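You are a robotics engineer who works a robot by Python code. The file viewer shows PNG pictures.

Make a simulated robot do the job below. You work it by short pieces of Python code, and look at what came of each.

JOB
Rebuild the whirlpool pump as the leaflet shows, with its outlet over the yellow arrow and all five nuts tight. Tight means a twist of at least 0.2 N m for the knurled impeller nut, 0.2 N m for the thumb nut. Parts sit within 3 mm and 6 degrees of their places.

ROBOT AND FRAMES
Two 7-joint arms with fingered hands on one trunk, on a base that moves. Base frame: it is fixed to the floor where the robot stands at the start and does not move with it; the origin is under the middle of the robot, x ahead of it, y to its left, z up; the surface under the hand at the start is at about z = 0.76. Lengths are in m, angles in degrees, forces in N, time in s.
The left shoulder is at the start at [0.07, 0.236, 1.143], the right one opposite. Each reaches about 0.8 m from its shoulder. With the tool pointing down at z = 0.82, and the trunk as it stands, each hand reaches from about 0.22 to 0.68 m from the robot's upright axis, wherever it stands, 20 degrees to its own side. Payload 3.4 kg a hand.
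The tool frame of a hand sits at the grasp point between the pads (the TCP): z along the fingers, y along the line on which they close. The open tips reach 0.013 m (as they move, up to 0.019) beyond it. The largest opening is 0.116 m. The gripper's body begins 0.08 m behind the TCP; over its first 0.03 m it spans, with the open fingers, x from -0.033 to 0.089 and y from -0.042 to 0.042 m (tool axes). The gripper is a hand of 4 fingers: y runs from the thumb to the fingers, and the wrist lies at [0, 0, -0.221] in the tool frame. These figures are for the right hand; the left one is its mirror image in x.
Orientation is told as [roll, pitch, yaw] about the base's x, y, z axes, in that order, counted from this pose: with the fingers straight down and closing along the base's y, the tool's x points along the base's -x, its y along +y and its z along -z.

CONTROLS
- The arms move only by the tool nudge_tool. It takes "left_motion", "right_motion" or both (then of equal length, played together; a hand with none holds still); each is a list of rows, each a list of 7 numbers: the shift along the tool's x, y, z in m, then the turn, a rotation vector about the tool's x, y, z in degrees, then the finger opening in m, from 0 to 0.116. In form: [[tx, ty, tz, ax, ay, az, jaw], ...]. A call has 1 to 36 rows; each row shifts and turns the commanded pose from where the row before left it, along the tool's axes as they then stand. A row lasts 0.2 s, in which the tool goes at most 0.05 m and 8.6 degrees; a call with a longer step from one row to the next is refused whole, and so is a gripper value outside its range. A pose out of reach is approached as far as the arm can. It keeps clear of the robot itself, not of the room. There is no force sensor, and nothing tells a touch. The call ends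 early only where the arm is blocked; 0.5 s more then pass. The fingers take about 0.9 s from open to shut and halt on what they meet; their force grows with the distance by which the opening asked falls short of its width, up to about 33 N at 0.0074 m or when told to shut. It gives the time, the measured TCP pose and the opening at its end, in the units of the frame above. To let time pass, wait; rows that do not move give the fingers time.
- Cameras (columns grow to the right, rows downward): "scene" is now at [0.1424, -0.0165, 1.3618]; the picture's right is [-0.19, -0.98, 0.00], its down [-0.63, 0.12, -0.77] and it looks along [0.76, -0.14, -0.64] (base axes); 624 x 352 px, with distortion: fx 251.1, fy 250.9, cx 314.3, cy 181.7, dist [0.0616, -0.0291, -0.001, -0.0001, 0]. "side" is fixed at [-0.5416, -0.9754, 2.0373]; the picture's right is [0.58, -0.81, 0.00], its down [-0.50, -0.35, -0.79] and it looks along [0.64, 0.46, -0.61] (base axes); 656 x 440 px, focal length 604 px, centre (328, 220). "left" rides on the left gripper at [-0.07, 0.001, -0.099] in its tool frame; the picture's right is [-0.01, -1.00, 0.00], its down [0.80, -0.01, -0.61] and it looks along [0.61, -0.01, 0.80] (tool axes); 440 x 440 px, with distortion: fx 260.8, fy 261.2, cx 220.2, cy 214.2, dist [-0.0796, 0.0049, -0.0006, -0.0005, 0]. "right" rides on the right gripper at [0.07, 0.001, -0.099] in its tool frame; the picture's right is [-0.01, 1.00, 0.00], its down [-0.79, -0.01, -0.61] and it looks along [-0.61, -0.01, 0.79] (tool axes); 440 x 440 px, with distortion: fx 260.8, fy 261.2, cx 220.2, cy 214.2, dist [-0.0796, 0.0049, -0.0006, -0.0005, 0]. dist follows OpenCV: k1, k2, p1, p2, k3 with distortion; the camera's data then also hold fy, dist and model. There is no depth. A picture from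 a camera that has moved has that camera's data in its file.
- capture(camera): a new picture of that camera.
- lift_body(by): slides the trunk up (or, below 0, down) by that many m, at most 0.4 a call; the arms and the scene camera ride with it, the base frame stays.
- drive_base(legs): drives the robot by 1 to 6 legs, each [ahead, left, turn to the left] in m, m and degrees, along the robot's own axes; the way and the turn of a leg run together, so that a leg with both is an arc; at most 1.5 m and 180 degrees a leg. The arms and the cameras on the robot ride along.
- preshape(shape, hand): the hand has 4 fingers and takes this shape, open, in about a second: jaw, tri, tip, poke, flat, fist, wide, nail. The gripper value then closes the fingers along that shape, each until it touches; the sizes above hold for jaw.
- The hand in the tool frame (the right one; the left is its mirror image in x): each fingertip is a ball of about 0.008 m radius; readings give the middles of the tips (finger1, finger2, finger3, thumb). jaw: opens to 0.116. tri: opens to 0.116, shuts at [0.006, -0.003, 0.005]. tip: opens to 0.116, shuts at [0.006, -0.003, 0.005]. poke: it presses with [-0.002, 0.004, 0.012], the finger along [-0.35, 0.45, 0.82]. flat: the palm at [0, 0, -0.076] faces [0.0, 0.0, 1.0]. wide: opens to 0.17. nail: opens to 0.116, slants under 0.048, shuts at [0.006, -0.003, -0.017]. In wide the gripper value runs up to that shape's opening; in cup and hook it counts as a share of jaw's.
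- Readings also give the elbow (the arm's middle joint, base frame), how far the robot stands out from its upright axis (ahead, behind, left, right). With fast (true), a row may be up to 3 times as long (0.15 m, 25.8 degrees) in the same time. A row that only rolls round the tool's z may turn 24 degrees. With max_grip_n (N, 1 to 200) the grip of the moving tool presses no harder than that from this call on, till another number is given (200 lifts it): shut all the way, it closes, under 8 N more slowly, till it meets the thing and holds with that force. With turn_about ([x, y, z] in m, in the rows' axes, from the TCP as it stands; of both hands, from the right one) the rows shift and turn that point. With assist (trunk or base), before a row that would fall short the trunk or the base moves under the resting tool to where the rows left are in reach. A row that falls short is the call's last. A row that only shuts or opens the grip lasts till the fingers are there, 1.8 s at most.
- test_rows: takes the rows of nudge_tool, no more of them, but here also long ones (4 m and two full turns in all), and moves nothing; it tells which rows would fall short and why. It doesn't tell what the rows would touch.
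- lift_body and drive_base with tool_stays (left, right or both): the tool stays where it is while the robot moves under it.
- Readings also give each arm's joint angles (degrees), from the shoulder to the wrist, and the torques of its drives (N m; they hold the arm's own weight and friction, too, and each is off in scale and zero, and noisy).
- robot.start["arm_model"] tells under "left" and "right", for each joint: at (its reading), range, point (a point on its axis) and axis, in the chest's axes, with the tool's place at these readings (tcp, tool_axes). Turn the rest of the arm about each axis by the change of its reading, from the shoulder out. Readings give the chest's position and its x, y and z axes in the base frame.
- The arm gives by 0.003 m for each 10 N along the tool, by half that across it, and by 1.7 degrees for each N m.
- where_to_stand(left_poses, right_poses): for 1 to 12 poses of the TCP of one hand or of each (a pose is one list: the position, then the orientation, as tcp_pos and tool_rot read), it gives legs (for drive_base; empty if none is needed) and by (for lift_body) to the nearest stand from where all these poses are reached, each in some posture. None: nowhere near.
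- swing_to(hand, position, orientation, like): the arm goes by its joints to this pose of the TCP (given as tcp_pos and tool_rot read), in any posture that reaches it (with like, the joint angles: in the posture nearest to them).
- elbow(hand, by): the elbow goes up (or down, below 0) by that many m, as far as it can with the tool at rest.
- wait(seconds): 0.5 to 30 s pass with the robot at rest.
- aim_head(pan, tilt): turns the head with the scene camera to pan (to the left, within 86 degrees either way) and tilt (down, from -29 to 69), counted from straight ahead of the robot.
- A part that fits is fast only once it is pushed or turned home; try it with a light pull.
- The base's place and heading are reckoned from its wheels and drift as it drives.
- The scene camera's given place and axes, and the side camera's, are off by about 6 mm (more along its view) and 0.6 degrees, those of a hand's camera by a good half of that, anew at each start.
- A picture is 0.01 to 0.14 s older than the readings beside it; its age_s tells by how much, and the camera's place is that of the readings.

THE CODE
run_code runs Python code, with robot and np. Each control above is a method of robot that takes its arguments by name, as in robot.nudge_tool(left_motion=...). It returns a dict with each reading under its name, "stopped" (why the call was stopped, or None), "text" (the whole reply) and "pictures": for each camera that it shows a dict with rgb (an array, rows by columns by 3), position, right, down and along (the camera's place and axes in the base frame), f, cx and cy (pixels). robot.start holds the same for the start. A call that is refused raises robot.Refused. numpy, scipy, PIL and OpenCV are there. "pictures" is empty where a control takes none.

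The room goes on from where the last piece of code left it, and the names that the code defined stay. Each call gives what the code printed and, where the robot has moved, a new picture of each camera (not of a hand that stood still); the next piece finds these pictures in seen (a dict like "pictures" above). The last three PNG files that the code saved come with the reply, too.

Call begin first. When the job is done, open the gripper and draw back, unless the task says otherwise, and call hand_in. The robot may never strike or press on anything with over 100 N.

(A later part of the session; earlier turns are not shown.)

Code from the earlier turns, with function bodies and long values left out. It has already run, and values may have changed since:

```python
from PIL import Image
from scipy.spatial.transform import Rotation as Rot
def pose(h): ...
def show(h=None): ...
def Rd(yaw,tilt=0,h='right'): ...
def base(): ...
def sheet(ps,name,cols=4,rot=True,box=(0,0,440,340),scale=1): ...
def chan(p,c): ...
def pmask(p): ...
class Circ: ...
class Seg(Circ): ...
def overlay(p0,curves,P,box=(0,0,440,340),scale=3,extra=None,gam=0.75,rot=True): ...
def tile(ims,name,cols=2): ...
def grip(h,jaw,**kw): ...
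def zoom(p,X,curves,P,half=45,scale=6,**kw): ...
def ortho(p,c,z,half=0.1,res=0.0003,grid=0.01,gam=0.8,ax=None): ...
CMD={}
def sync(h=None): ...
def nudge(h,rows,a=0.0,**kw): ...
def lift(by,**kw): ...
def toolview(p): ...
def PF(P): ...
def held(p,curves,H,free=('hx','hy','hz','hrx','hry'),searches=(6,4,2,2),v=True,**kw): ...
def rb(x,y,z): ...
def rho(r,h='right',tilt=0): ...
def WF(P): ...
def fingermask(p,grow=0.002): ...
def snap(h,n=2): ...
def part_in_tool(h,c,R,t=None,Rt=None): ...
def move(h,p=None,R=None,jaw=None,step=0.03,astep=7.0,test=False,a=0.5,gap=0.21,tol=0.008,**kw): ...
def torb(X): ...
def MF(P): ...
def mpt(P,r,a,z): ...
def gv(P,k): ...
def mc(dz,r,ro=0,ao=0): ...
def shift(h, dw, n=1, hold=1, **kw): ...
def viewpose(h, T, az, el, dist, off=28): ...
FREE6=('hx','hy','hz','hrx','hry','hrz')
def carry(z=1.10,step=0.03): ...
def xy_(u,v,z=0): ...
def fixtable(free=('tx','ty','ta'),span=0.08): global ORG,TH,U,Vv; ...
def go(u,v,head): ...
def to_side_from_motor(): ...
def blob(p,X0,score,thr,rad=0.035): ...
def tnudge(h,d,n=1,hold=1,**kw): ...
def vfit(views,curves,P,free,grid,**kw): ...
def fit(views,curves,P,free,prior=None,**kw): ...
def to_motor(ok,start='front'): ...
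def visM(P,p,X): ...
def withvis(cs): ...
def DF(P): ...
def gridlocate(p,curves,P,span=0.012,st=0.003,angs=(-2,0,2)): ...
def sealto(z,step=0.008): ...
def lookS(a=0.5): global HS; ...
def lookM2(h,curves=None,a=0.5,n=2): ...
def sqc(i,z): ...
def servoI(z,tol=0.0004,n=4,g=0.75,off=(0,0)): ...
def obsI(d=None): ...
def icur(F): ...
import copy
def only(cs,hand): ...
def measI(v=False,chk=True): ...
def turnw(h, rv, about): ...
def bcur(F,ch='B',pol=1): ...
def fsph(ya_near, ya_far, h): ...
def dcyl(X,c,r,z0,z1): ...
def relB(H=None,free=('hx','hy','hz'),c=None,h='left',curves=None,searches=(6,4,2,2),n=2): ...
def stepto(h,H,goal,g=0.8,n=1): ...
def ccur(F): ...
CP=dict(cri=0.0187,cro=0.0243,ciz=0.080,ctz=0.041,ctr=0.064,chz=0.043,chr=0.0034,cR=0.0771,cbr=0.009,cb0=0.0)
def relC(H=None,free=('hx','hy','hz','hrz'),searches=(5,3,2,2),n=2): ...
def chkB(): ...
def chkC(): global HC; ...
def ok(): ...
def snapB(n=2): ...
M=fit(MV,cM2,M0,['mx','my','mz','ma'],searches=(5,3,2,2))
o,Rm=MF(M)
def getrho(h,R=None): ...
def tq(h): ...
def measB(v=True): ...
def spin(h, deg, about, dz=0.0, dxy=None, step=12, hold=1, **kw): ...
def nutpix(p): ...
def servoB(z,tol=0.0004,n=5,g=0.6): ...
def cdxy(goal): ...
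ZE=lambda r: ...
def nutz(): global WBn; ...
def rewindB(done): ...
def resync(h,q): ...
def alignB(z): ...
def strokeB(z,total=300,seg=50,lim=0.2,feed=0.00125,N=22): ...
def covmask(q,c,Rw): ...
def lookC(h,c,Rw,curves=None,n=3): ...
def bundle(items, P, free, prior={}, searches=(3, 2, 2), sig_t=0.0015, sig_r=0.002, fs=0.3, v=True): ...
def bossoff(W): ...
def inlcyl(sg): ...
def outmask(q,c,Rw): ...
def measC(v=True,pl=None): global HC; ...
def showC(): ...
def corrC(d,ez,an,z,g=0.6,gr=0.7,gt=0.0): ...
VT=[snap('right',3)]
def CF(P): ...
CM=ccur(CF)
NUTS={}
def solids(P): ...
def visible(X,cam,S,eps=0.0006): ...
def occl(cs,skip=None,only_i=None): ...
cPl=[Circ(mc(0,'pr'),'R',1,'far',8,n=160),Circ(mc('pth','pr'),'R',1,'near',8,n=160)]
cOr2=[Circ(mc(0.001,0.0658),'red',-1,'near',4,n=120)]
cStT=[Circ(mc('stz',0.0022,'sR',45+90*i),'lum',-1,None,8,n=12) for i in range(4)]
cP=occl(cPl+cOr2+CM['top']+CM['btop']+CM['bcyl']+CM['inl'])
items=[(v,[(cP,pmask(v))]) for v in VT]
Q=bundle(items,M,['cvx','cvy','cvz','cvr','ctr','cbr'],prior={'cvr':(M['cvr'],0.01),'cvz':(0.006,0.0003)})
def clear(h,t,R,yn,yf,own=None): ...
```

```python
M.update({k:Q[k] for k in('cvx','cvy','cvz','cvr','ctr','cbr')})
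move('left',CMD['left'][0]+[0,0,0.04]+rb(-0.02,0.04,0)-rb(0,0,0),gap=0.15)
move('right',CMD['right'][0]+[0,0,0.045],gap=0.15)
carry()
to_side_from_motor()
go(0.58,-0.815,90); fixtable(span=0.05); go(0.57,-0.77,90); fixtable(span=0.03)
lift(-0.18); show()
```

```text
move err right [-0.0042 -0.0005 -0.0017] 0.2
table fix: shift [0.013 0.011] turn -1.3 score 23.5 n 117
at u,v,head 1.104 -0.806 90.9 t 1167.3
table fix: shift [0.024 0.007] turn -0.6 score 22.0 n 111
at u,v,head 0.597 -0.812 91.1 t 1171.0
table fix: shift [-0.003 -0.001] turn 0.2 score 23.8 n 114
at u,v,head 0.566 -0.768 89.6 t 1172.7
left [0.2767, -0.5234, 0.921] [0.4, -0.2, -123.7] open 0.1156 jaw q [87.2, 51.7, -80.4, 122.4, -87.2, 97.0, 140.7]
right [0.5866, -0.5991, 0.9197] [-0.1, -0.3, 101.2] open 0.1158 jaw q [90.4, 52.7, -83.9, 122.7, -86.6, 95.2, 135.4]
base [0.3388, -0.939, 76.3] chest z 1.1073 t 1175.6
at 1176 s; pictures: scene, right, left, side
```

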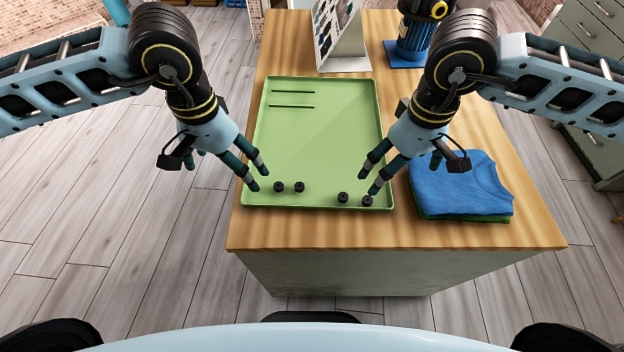

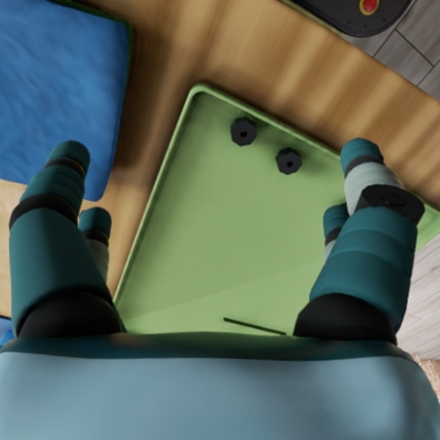

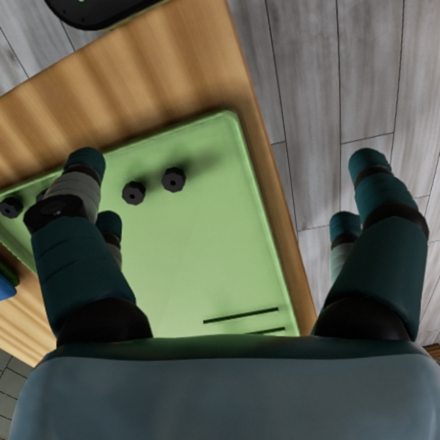

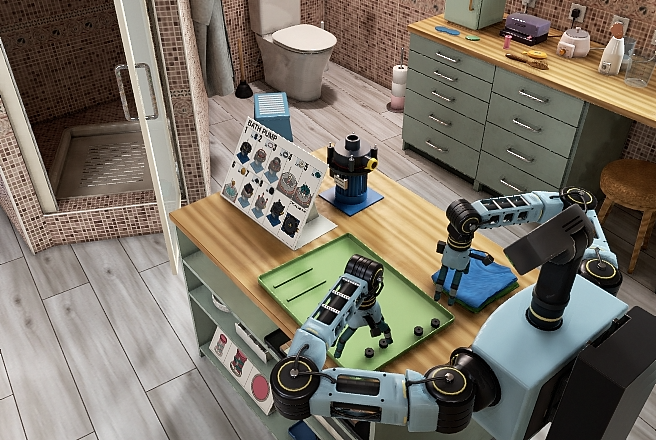

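```python
hd=base()[1]; a_=np.radians(hd); AX=(np.array([np.cos(a_),np.sin(a_),0]),np.array([-np.sin(a_),np.cos(a_),0]))
def cond(c_,f):
    c2=copy.copy(c_)
    c2.sample=lambda P,p: c_.sample(P,p) if f(P,p) else (np.zeros(0),np.zeros((0,2)),np.zeros((0,2)))
    return c2
def ncur(F):
    def nv(P,i):
        c,R=F(P); a=np.radians(45*i); return c,R,R@[np.cos(a),np.sin(a),0],R@[-np.sin(a),np.cos(a),0]
    def edge(i,z):
        def fn(P,p):
            c,R,n,t=nv(P,i); o_=c+R[:,2]*gv(P,z)+n*P['nf']; w=P['nf']*0.4142; return o_-t*w,o_+t*w,n
        return fn
    def front(i):
        def f(P,p):
            c,R,n,t=nv(P,i); D=p['position']-(c+n*P['nf']); return (D@n)/np.linalg.norm(D)
        return f
    def vert(i):
        def fn(P,p):
            c,R,n,t=nv(P,i); v=c+n*P['nf']+t*P['nf']*0.4142; nn=np.cross(R[:,2],v-p['position']); nn/=np.linalg.norm(nn); nn*=np.sign(nn@(v-c)); return v+R[:,2]*P['n0'],v+R[:,2]*P['nh'],nn
        return fn
    def cc(z,r):
        def fn(P,p):
            c,R=F(P); return c+R[:,2]*gv(P,z),gv(P,r),R
        return fn
    return dict(hole=[Circ(cc('nh','nhr'),'lum',1,None,1.5,n=20)],
      far=[cond(Seg(edge(i,'nh'),'lum',1,thr=4,n=8),lambda P,p,f=front(i):f(P,p)<-0.03) for i in range(8)],
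      near=[cond(Seg(edge(i,'nh'),'lum',-1,thr=1.5,n=8),lambda P,p,f=front(i):f(P,p)>0.12) for i in range(8)],
      bot=[cond(Seg(edge(i,'n0'),'lum',1,thr=4,n=8),lambda P,p,f=front(i):f(P,p)>0.03) for i in range(8)],
      vert=[cond(Seg(vert(i),'lum',1,thr=4,n=6),lambda P,p,f=front(i),g=front(i+1):f(P,p)*g(P,p)<0) for i in range(8)],
      col=[Circ(cc(0,'ncr'),'lum',1,'near',4,n=30)])
NW=ncur(WF); NH=ncur(PF); NP=dict(nf=0.0116,nh=0.018,n0=0.006,nhr=0.003,ncr=0.008)
wN=NW['hole']+NW['far']+NW['bot']+NW['vert']; hN=NH['hole']+NH['far']+NH['bot']+NH['vert']
def findnut(views,X0,v=True):
    c=blob(views[0],X0*[1,1,0]+[0,0,0.778],60-chan(views[0],'G'),0,rad=0.022)
    W=dict(NP,wx=c[0],wy=c[1],wz=0.766,wrx=0.,wry=0.,wrz=0.)
    return vfit(views,wN,W,['wx','wy','wrz'],[dict(wrz=np.radians(a)) for a in(0,11,22,33)],searches=(5,3,2,2))
move('right',rb(0.40,-0.24,0.93),rho(25))
X1=xy_(0.485,-0.335,0.778); X2=xy_(0.537,-0.335,0.778)
pl=snap('left',1); X1=blob(pl,X1,60-chan(pl,'G'),0,rad=0.022); X2=blob(pl,X2,60-chan(pl,'G'),0,rad=0.022); print(torb(X1),torb(X2))
VN=[]
for r_ in (175,120):
    R=rho(r_,'left'); move('left',(X1+X2)/2+[0,0,0.05]-R@[-0.019,0,0],R); VN.append(snap('left',3))
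N1=findnut(VN,X1); N2=findnut(VN,X2)
Q=fit(VN,wN+NW['near'],N1,['wx','wy','wrz','nf','nh','n0','nhr'],searches=(2,2))
tile([zoom(v,WF(W)[0]+[0,0,0.012],wN+NW['near']+NW['col'],W,half=32,scale=6) for W in(N1,N2) for v in VN],'a.png',4)
```

```text
[0.4334 0.0848 0.778 ] [0.4339 0.0346 0.778 ]
inliers 85 of 175 {'wx': 0.3622, 'wy': -0.4969, 'wrz': 0.591}
inliers 91 of 176 {'wx': 0.4114, 'wy': -0.5088, 'wrz': -0.0324}
n 189 med 0.218 per view [0.21, 0.22]
{'wx': 0.3621, 'wy': -0.4972, 'wrz': 0.5136, 'nf': 0.0117, 'nh': 0.0192, 'n0': 0.0047, 'nhr': 0.0031}
at 1181 s; pictures: scene, right, left, side, a.png
```

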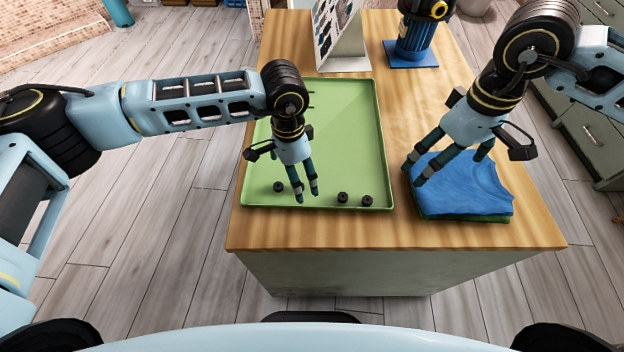

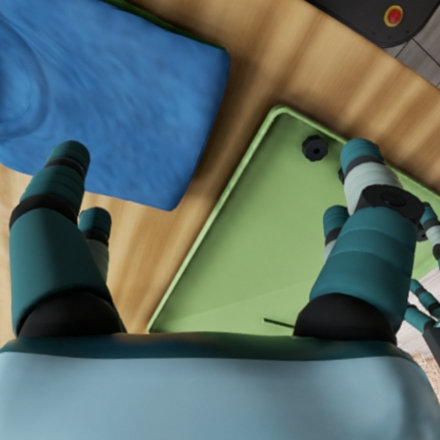

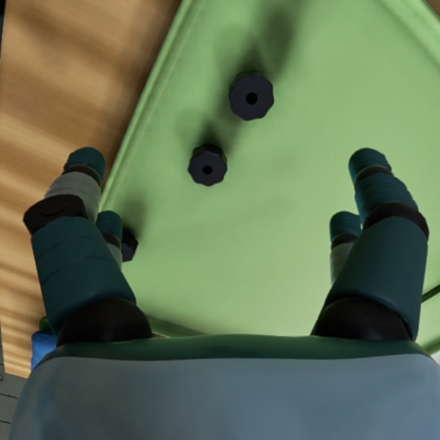

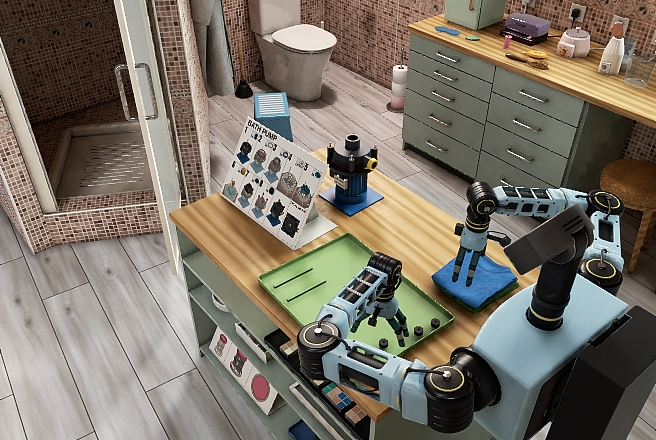

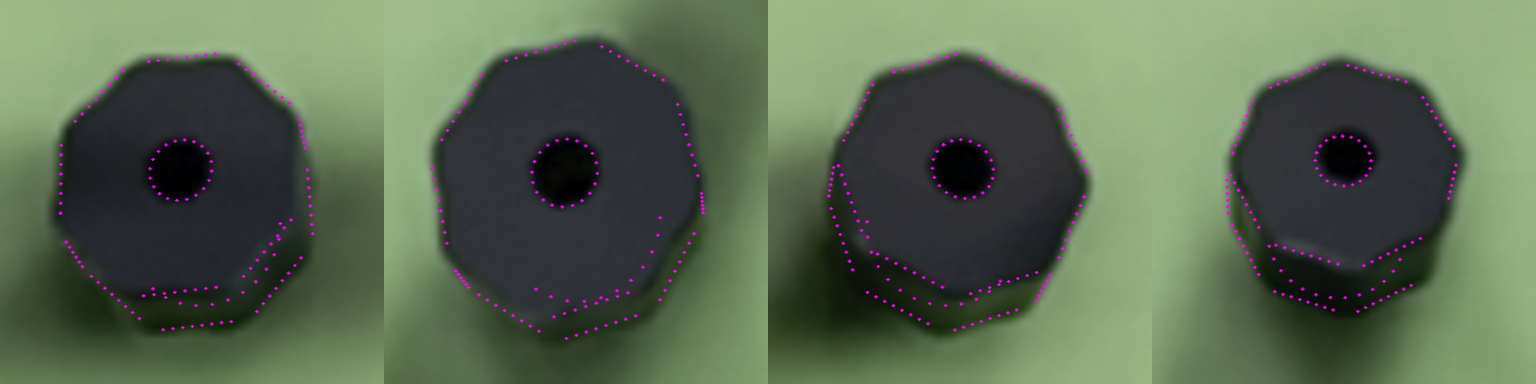

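```python
NP.update(nf=0.0117,n0=0.0045,nh=0.018)
for W in (N1,N2): W.update(NP)
N1=fit(VN,wN,N1,['wx','wy','wrz'],searches=(2,2)); N2=fit(VN,wN,N2,['wx','wy','wrz'],searches=(2,2))
HX={'right':0.019,'left':-0.019}; HN={}
def relN(h,H,free=('hx','hy','hrz'),searches=(5,3,2),n=2,grow=0.0,v=True):
    p=snap(h,n); p['mask']=fingermask(p,grow=grow); H=held(p,hN,H,free,searches=searches,v=v); relN.p=p; return H
def flatrho(W,near): 
    r0=np.degrees(W['wrz'])-base()[1]; return r0+45*np.round((near-r0)/45)
def approachN(h,W,r_,jaw=0.031):
    c,Rw=WF(W); R=rho(r_,h); grip(h,jaw,max_grip_n=20)
    move(h,c+[0,0,0.06]-R@[HX[h],0,0],R); move(h,c+[0,0,0.037]-R@[HX[h],0,0],R,step=0.012)
    H=dict(NP,**part_in_tool(h,c,Rw)); H=relN(h,H,searches=(6,4,2))
    for z in (0.029,0.022,0.0165):
        H=stepto(h,H,np.array([HX[h],0,z])); H=relN(h,H)
    for k in range(3):
        if abs(H['hx']-HX[h])<0.0007 and abs(H['hy'])<0.0013 and abs(H['hz']-0.0165)<0.001: break
        H=stepto(h,H,np.array([HX[h],0,0.0165]),g=0.6); H=relN(h,H)
    HN[h]=H; return overlay(toolview(relN.p),hN,H,box=(140,90,310,240),scale=4)
r_=flatrho(N2,150); print(r_)
R=rho(r_,'left'); t=WF(N2)[0]+[0,0,0.0165]-R@[-0.019,0,0]; S=fsph(0.024,0.024,'left'); X=t+S[:,:3]@R.T
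print('clear of n1',(dcyl(X,WF(N1)[0],0.0127,0.766,0.784)-S[:,3]).min())
tile([approachN('left',N2,r_)],'a.png',1)
```

```text
n 173 med 0.371 per view [0.29, 0.45]
{'wx': 0.3622, 'wy': -0.4969, 'wrz': 0.5766}
n 175 med 0.365 per view [0.3, 0.45]
{'wx': 0.4115, 'wy': -0.5089, 'wrz': -0.0798}
144.12501489195932
clear of n1 0.010085076042166798
held mm [-17.7    1.66  37.33] deg [  0.3   -0.2  141.23] res 0.45 93
held mm [-18.81  -1.08  28.34] deg [  0.3   -0.2  139.24] res 0.35 91
held mm [-18.72   0.91  22.34] deg [  0.3   -0.2  142.32] res 0.45 92
held mm [-19.59  -0.8   19.13] deg [  0.3  -0.2 144.7] res 0.75 90
held mm [-19.04  -0.92  13.84] deg [  0.3   -0.2  140.24] res 0.48 82
held mm [-18.11   0.59  18.24] deg [  0.3   -0.2  141.46] res 0.61 87
held mm [-19.49   0.37  16.43] deg [  0.3   -0.2  141.15] res 0.52 86
at 1191 s; pictures: scene, left, side, a.png
```

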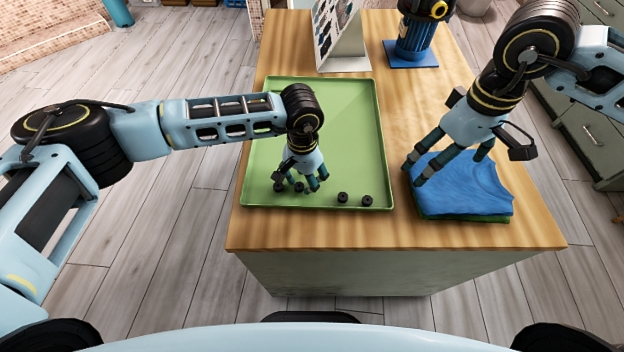

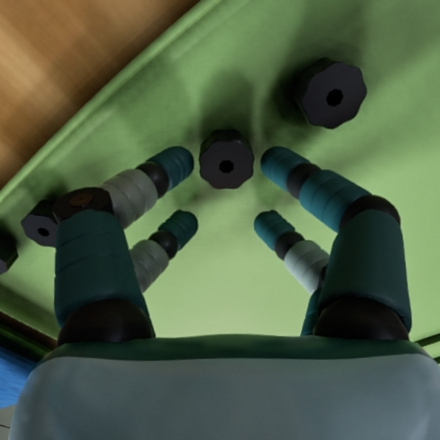

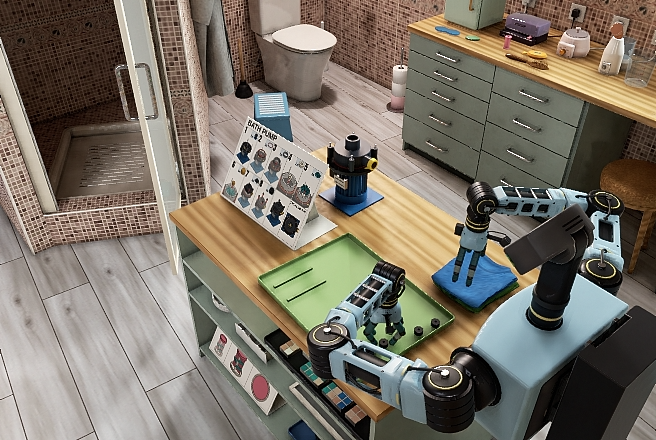

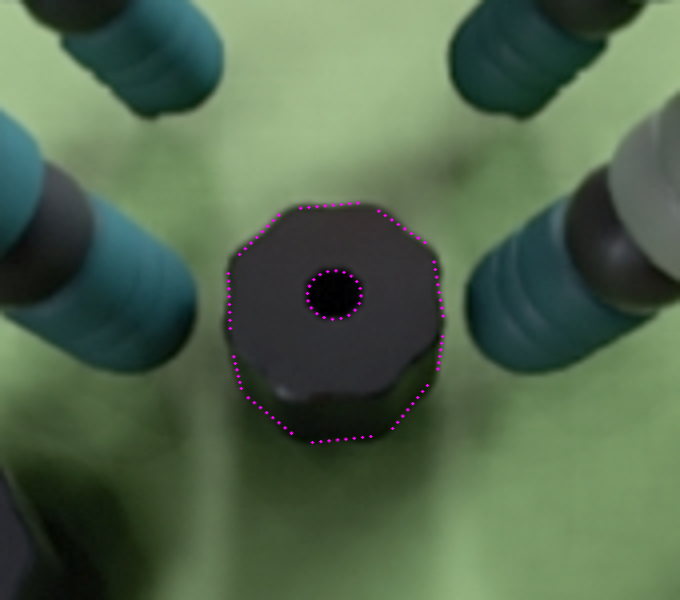

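```python
REF={}
def pinchN(h):
    grip(h,0.0,max_grip_n=8); grip(h,0.0,max_grip_n=16); nudge(h,[[0,0,0,0,0,0,0]]*2)
    p0=snap(h,1); shift(h,[0,0,0.008],n=2); p1=snap(h,1); shift(h,[0,0,0.05],n=6)
    H=relN(h,HN[h],('hx','hy','hz','hrz'),grow=-0.001,n=4); H=held(relN.p,hN+NH['near'],H,FREE6,searches=(2,2)); HN[h]=H; REF[h]=relN.p
    print(np.round(np.array(relN.p['tips'])*1e3,1))
    sheet([p0,p1,relN.p],'a.png',cols=3,box=(165,100,285,220),scale=4)
    tile([overlay(toolview(relN.p),hN+NH['near'],H,box=(175,110,275,210),scale=7,gam=0.55)],'b.png',1)
pinchN('left')
```

```text
held mm [-21.6    1.12  14.01] deg [  0.3  -0.2 135.6] res 0.17 78
held mm [-21.84   1.13  14.55] deg [  0.57  -3.05 135.73] res 0.18 91
[[-18.4  19.2   3.4]
 [ 19.9   6.5   3.6]
 [ 19.7  -4.    4.3]
 [-19.1 -15.8   4.3]]
at 1196 s; pictures: scene, left, side, a.png, b.png
```

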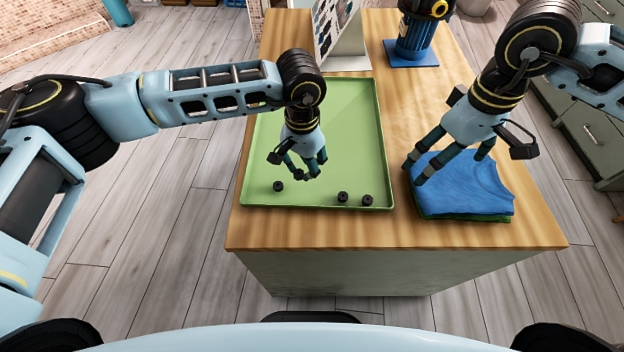

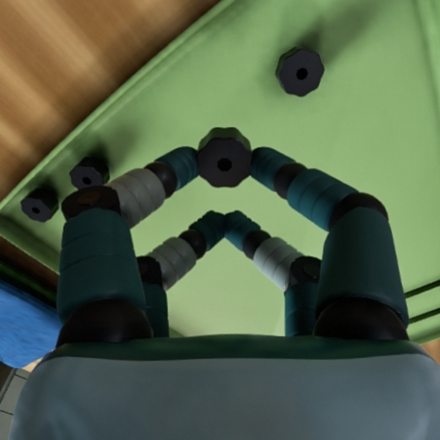

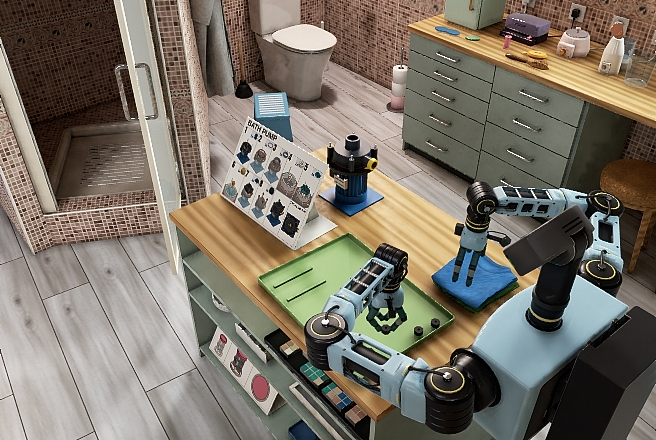

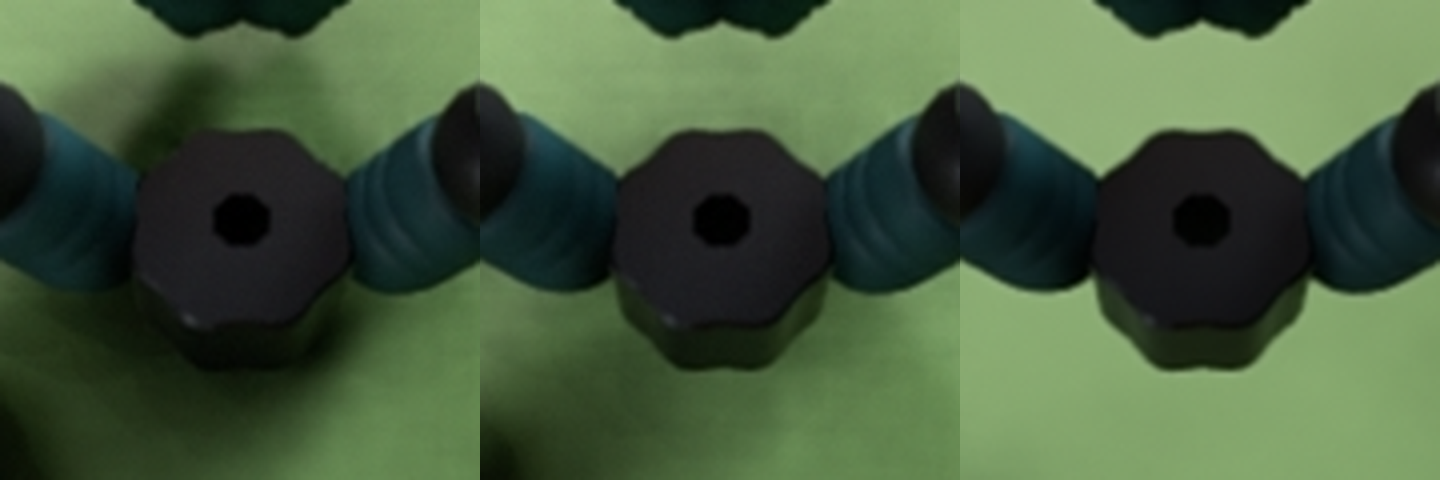

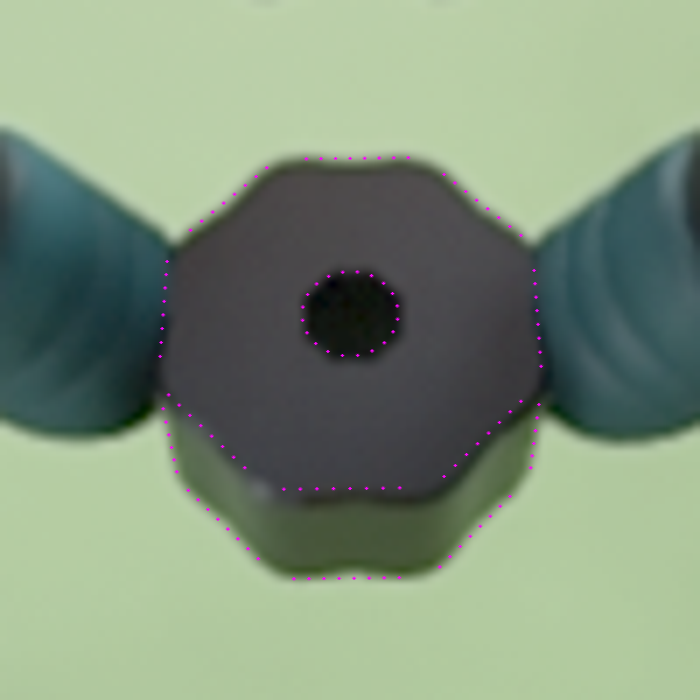

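```python
SV=[]
move('left',rb(0.44,0.10,0.93),rho(165,'left'),step=0.015,astep=4)
t,R=pose('left'); T=t+R@[-0.02,0,0.008]
p,R=viewpose('right',T,hd+80,3,0.265); print(torb(p),move('right',p,R,test=True))
move('right',p,R,gap=0.125)
for r_ in (170,260-180+0):
    if r_!=170:
        R=rho(r_+35,'left'); move('left',T-R@[-0.02,0,0.008],R,step=0.015,astep=4,gap=0.11)
    else:
        R=rho(r_,'left'); move('left',T-R@[-0.02,0,0.008],R,step=0.015,astep=4,gap=0.11)
    SV.append((snap('right',4),snap('left',3),pose('left')))
tile([zoom(s[0],T,[],M,half=32,scale=11) for s in SV],'a.png',2)
```

```text
[ 0.3991 -0.031   0.9417] every row is in reach gap 0.131
at 1206 s; pictures: scene, right, left, side, a.png
```

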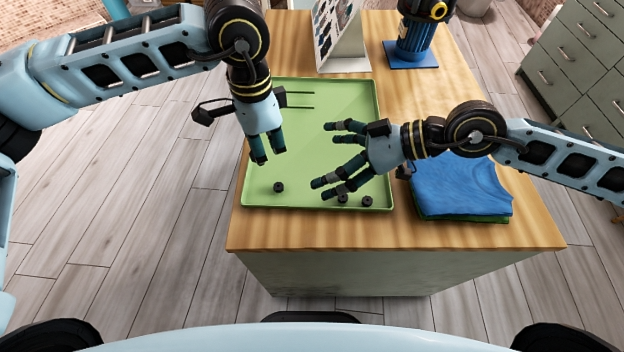

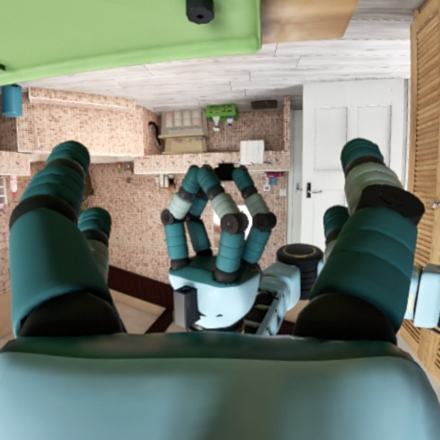

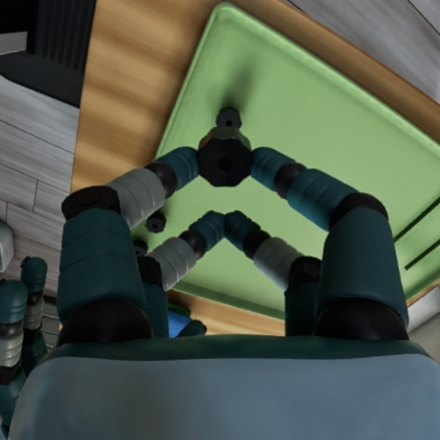

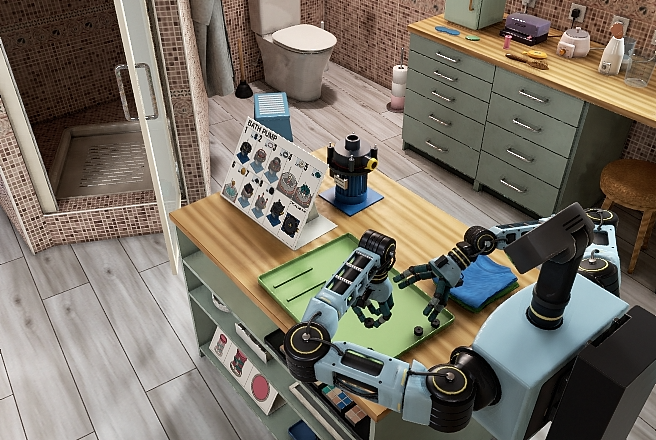

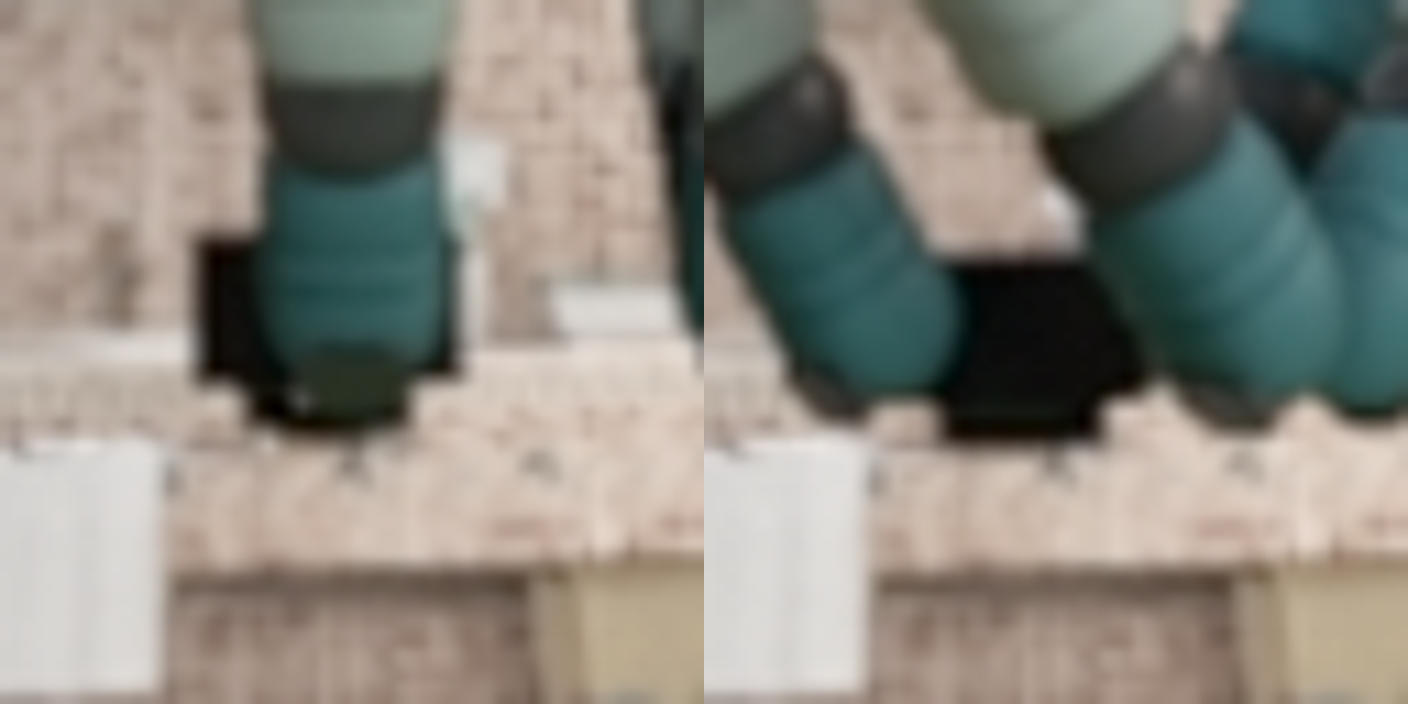

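```python
HN['left'].update(hrx=0.0,hry=0.0,hz=0.0143); HN['left']=held(REF['left'],hN,HN['left'],('hx','hy','hrz'),searches=(2,2))
move('right',rb(0.40,-0.17,0.94),rho(25),gap=0.11)
move('left',rb(0.38,0.23,0.94),rho(160,'left'),step=0.015,astep=4)
pr=snap('right',1)
X3=blob(pr,xy_(0.635,-0.355,0.778),60-chan(pr,'G'),0,rad=0.02); X4=blob(pr,xy_(0.69,-0.365,0.778),60-chan(pr,'G'),0,rad=0.02); print(torb(X3),torb(X4))
VN=[]
for r_ in (5,50):
    R=rho(r_); move('right',(X3+X4)/2+[0,0,0.052]-R@[0.019,0,0],R); VN.append(snap('right',3))
N3=findnut(VN,X3); N4=findnut(VN,X4)
print(torb(WF(N3)[0]),flatrho(N3,0),torb(WF(N4)[0]),flatrho(N4,0))
Image.fromarray(ortho(VN[0],WF(N4)[0],0.783,half=0.09,res=0.0002,ax=AX)).save('b.png')
```

```text
held mm [-21.44   1.06  14.3 ] deg [  0.     0.   136.06] res 0.19 78
[ 0.4056 -0.0747  0.778 ] [ 0.3966 -0.1301  0.778 ]
move err right [-0.0015  0.0041 -0.0006] 0.2
inliers 84 of 185 {'wx': 0.5064, 'wy': -0.5604, 'wrz': 0.5703}
inliers 75 of 139 {'wx': 0.5598, 'wy': -0.5823, 'wrz': 0.386}
[ 0.4075 -0.0731  0.766 ] 1.3746693413156095 [ 0.3989 -0.1303  0.766 ] -9.183259975157839
at 1216 s; pictures: scene, right, left, side, b.png
```

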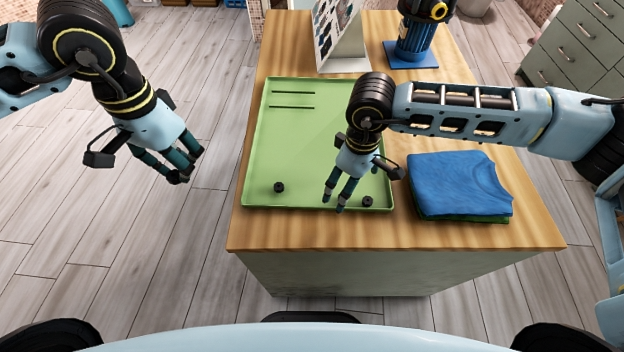

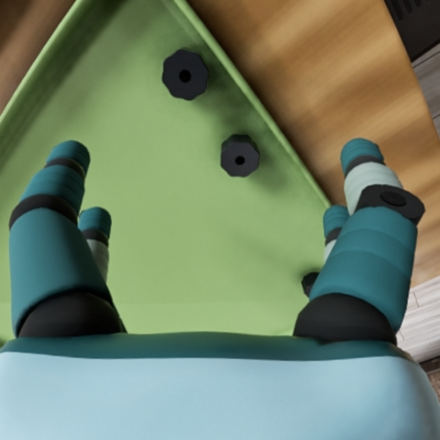

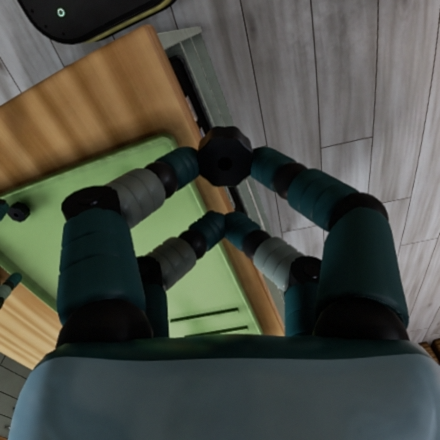

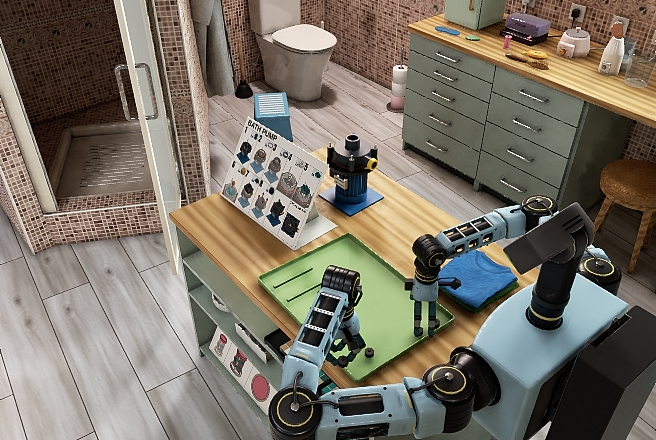

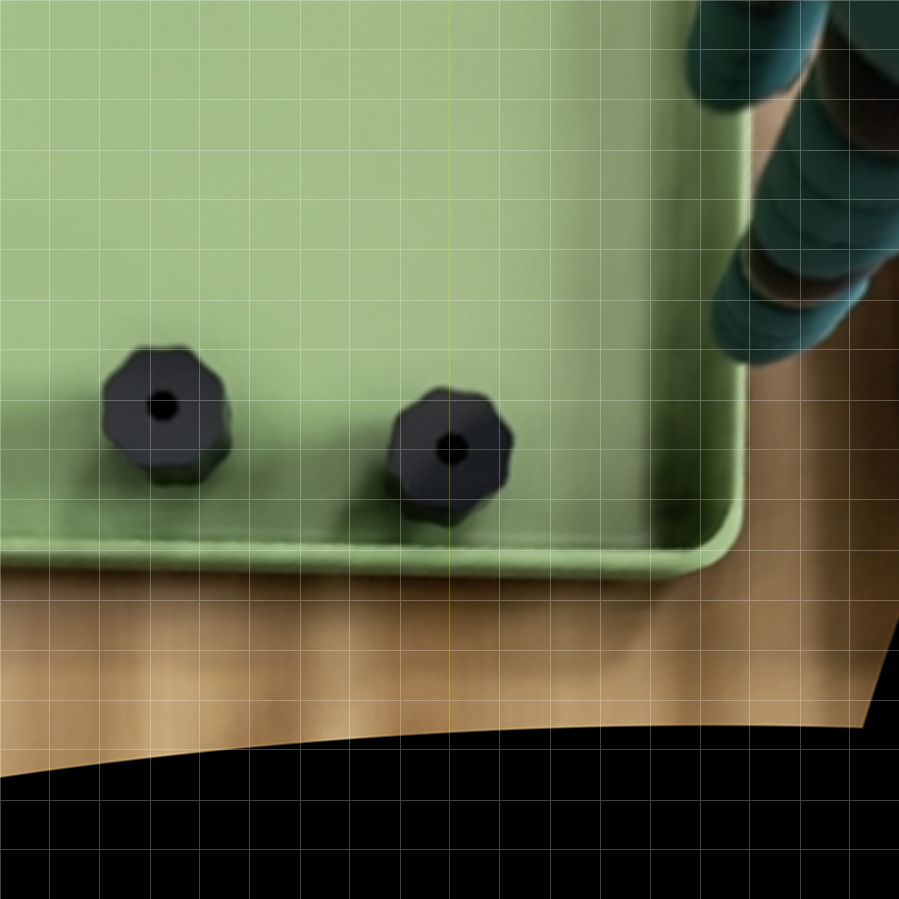

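```python
def approachN(h,W,r_,jaw=0.031,hz=0.016):
    c,Rw=WF(W); R=rho(r_,h); grip(h,jaw,max_grip_n=20)
    move(h,c+[0,0,0.06]-R@[HX[h],0,0],R); move(h,c+[0,0,0.037]-R@[HX[h],0,0],R,step=0.012)
    H=dict(NP,**part_in_tool(h,c,Rw)); H.update(hrx=0.,hry=0.); H=relN(h,H,searches=(6,4,2),v=False); F=('hx','hy','hz','hrz'); H=relN(h,H,F,searches=(3,2),n=3)
    def st(H,z,g):
        d=(np.array([H['hx'],H['hy'],H['hz']])-[HX[h],0,z])*[g,g,max(g,0.8)]; tnudge(h,d,n=int(abs(d[2])/0.004)+1)
        H=dict(H,hx=H['hx']-d[0],hy=H['hy']-d[1],hz=H['hz']-d[2]); H=relN(h,H,searches=(5,3),v=False); return held(relN.p,hN,H,F,searches=(2,2))
    for z in (0.027,0.019,hz): H=st(H,z,0.8)
    for k in range(4):
        if abs(H['hx']-HX[h])<0.0009 and abs(H['hy'])<0.0015 and abs(H['hz']-hz)<0.0013: break
        H=st(H,hz,0.5)
    HN[h]=H; return overlay(toolview(relN.p),hN,H,box=(130,90,310,240),scale=4)
r_=3; R=rho(r_); print(move('right',WF(N3)[0]+[0,0,0.016]-R@[0.019,0,0],R,test=True))
tile([approachN('right',N3,r_)],'a.png',1); show()
```

```text
every row is in reach gap 0.307
held mm [18.89 -0.48 33.84] deg [  0.     0.   -46.53] res 0.19 84
held mm [18.37  0.64 29.11] deg [  0.     0.   -46.51] res 0.2 81
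held mm [20.06 -0.42 21.64] deg [  0.     0.   -46.49] res 0.18 79
held mm [21.06  0.26 16.74] deg [  0.     0.   -46.58] res 0.2 76
held mm [20.02 -0.26 16.25] deg [  0.     0.   -46.61] res 0.19 76
held mm [18.8  -0.01 16.62] deg [  0.     0.   -46.46] res 0.17 76
left [0.2039, -0.5155, 0.9388] [0.1, 0.2, -123.6] open 0.0134 jaw q [87.1, 66.7, -76.6, 126.4, -84.7, 99.1, 130.1]
right [0.51, -0.5433, 0.7833] [-0.1, -0.2, 79.4] open 0.0298 jaw q [79.0, 31.0, -95.8, 103.5, -102.4, 81.1, 160.8]
base [0.3388, -0.939, 76.3] chest z 1.11 t 1224.5
at 1225 s; pictures: scene, right, side, a.png
```

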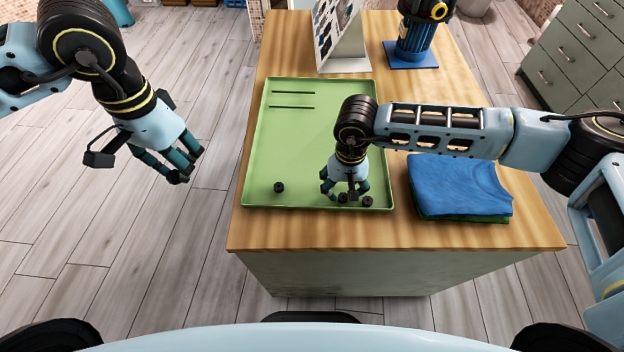

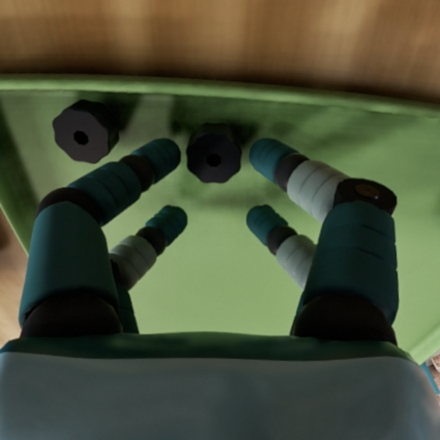

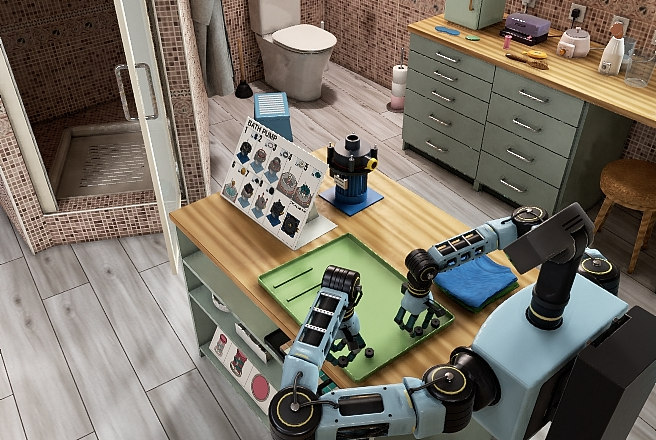

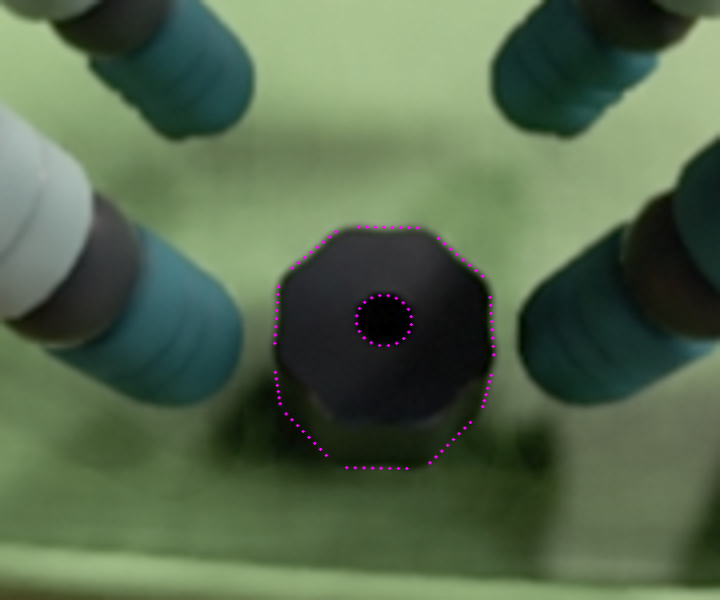

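```python
def pinchN(h):
    grip(h,0.0,max_grip_n=8); grip(h,0.0,max_grip_n=16); nudge(h,[[0,0,0,0,0,0,0]]*2)
    p0=snap(h,1); shift(h,[0,0,0.008],n=2); p1=snap(h,1); shift(h,[0,0,0.04],n=5); shift(h,AX[0]*0.06,n=5)
    H=relN(h,HN[h],('hx','hy','hz','hrz'),grow=-0.001,n=4); HN[h]=H; REF[h]=relN.p; held(relN.p,hN,H,FREE6,searches=(2,2))
    print(np.round(np.array(relN.p['tips'])*1e3,1)); cx=225 if h=='left' else 215
    sheet([p0,p1,relN.p],'a.png',cols=3,box=(cx-60,95,cx+60,215),scale=4)
    tile([overlay(toolview(relN.p),hN+NH['near'],H,box=(cx-50,105,cx+50,205),scale=6,gam=0.55)],'b.png',1)
pinchN('right')
```

```text
held mm [17.73  2.48 16.34] deg [  0.     0.   -45.72] res 0.18 65
held mm [18.11  2.16 16.92] deg [ -1.66   3.9  -46.61] res 0.15 70
[[ 18.6  19.7   4.1]
 [-18.9   6.3   3.9]
 [-18.5  -4.9   2.9]
 [ 18.2 -16.4   4. ]]
at 1231 s; pictures: scene, right, side, a.png, b.png
```

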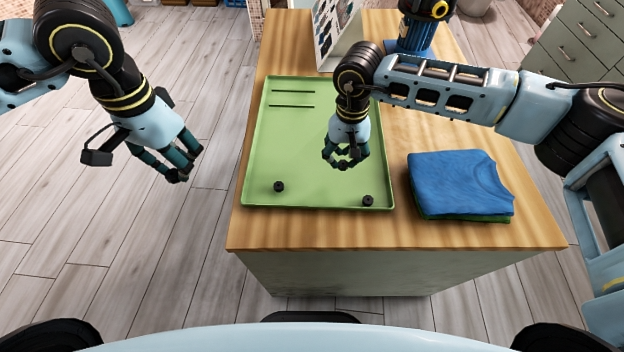

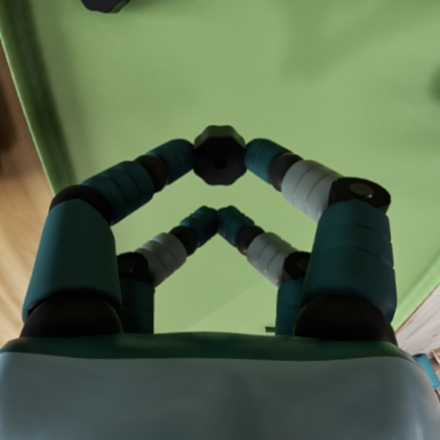

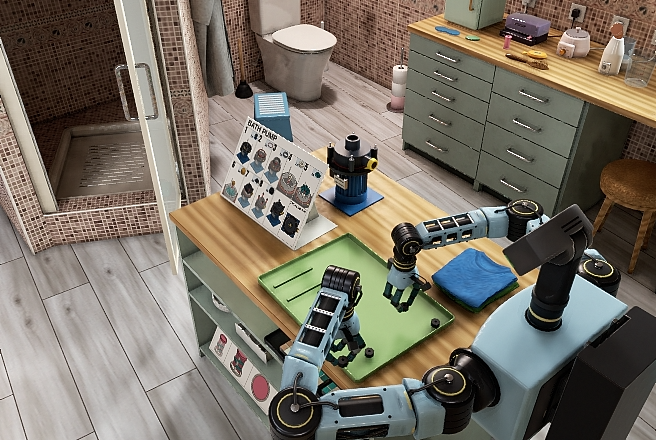

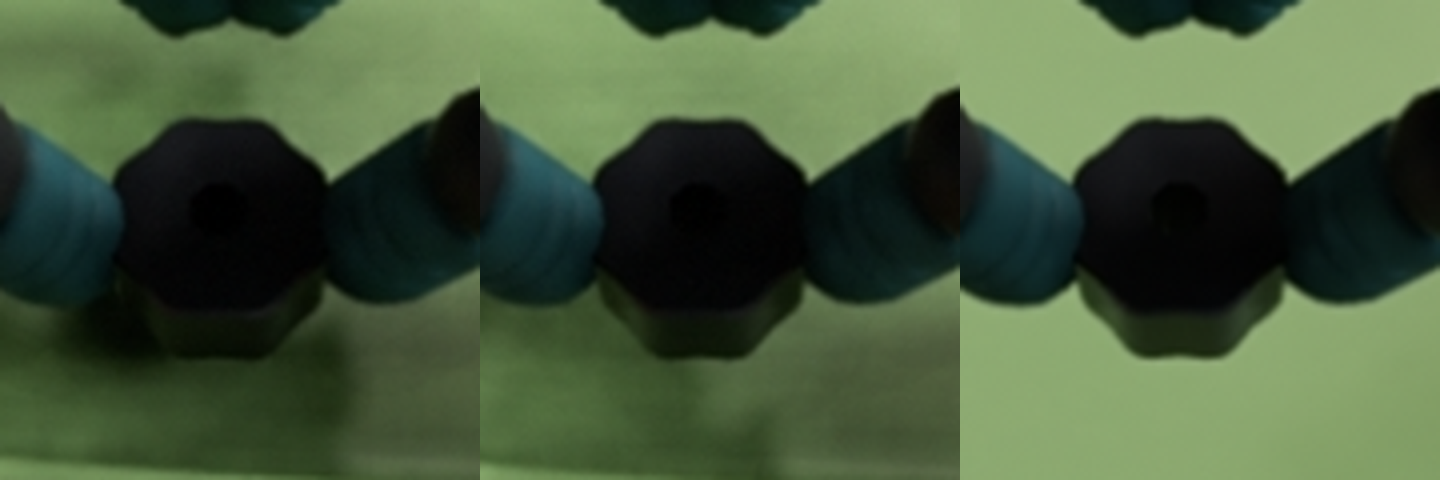

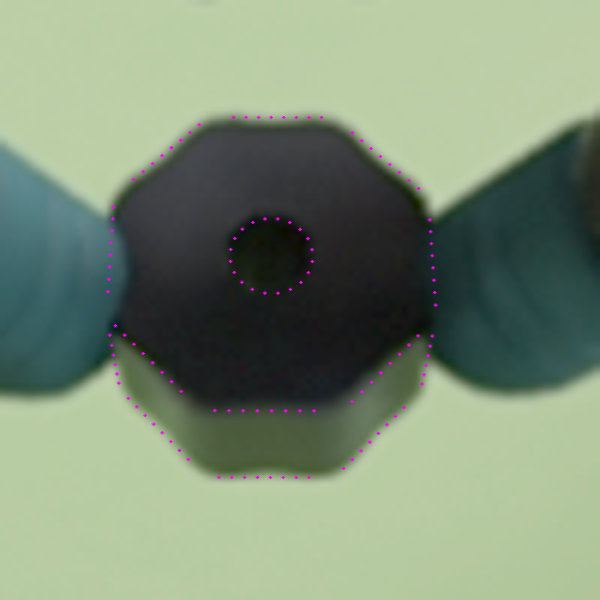

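```python
def chkN(hs=('left','right')):
    for h in hs:
        H=relN(h,HN[h],('hx','hy'),searches=(4,2),n=1,grow=-0.001,v=False); T_=np.array(relN.p['tips']); w=T_[0,1]-T_[3,1]
        dd=np.round([(H['hx']-HN[h]['hx'])*1e3,(H['hy']-HN[h]['hy'])*1e3],1); print(h,dd,'width %.1f'%(w*1e3),len(np.concatenate(fit.r)),end=' | ')
        assert 0.032<w<0.040 and np.abs(dd).max()<1.5,'nut moved'
    print()
move('right',rb(0.39,-0.17,0.93),rho(25),step=0.015,astep=4); move('left',rb(0.39,0.17,0.93),rho(160,'left'),step=0.015,astep=4)
chkN(); lift(0.18); go(0.57,-0.815,90); chkN()
to_motor(chkN,start='side'); show()
sheet([REF['left'],snap('left',1),REF['right'],snap('right',1)],'a.png',cols=4,box=(165,95,275,215),scale=3)
```

```text
left [-0.5 -0.2] width 36.2 80 | right [-0.  -0.8] width 35.5 73 | 
left [-0.5 -0.2] width 36.2 78 | right [-0.1 -0.8] width 35.5 74 | 
table fix: shift [-0.021 -0.007] turn 0.3 score 25.5 n 124
at u,v,head 1.098 -0.828 89.2 t 1243.3
left [-0.3 -0.4] width 34.7 78 | right [-0.3 -0.7] width 35.1 75 | 
table fix: shift [ 0.012 -0.019] turn 1.7 score 21.0 n 118
at u,v,head 1.473 0.242 178.0 t 1253.6
left [-0.3 -0.4] width 34.7 78 | right [-0.4 -0.7] width 35.1 72 | 
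table fix: shift [0.005 0.   ] turn 0.1 score 25.5 n 134
at u,v,head 1.382 0.251 179.7 t 1255.3
left [0.9526, -0.199, 1.1095] [0.2, -0.1, -31.5] open 0.0134 jaw q [87.5, 53.4, -78.7, 122.4, -86.3, 98.6, 139.3]
right [1.0181, 0.1343, 1.1099] [0.3, 0.0, -166.8] open 0.0133 jaw q [93.7, 54.3, -85.2, 122.2, -84.0, 95.1, 133.6]
base [1.3718, -0.1115, 168.5] chest z 1.288 t 1255.3
at 1255 s; pictures: scene, right, left, side, a.png
```

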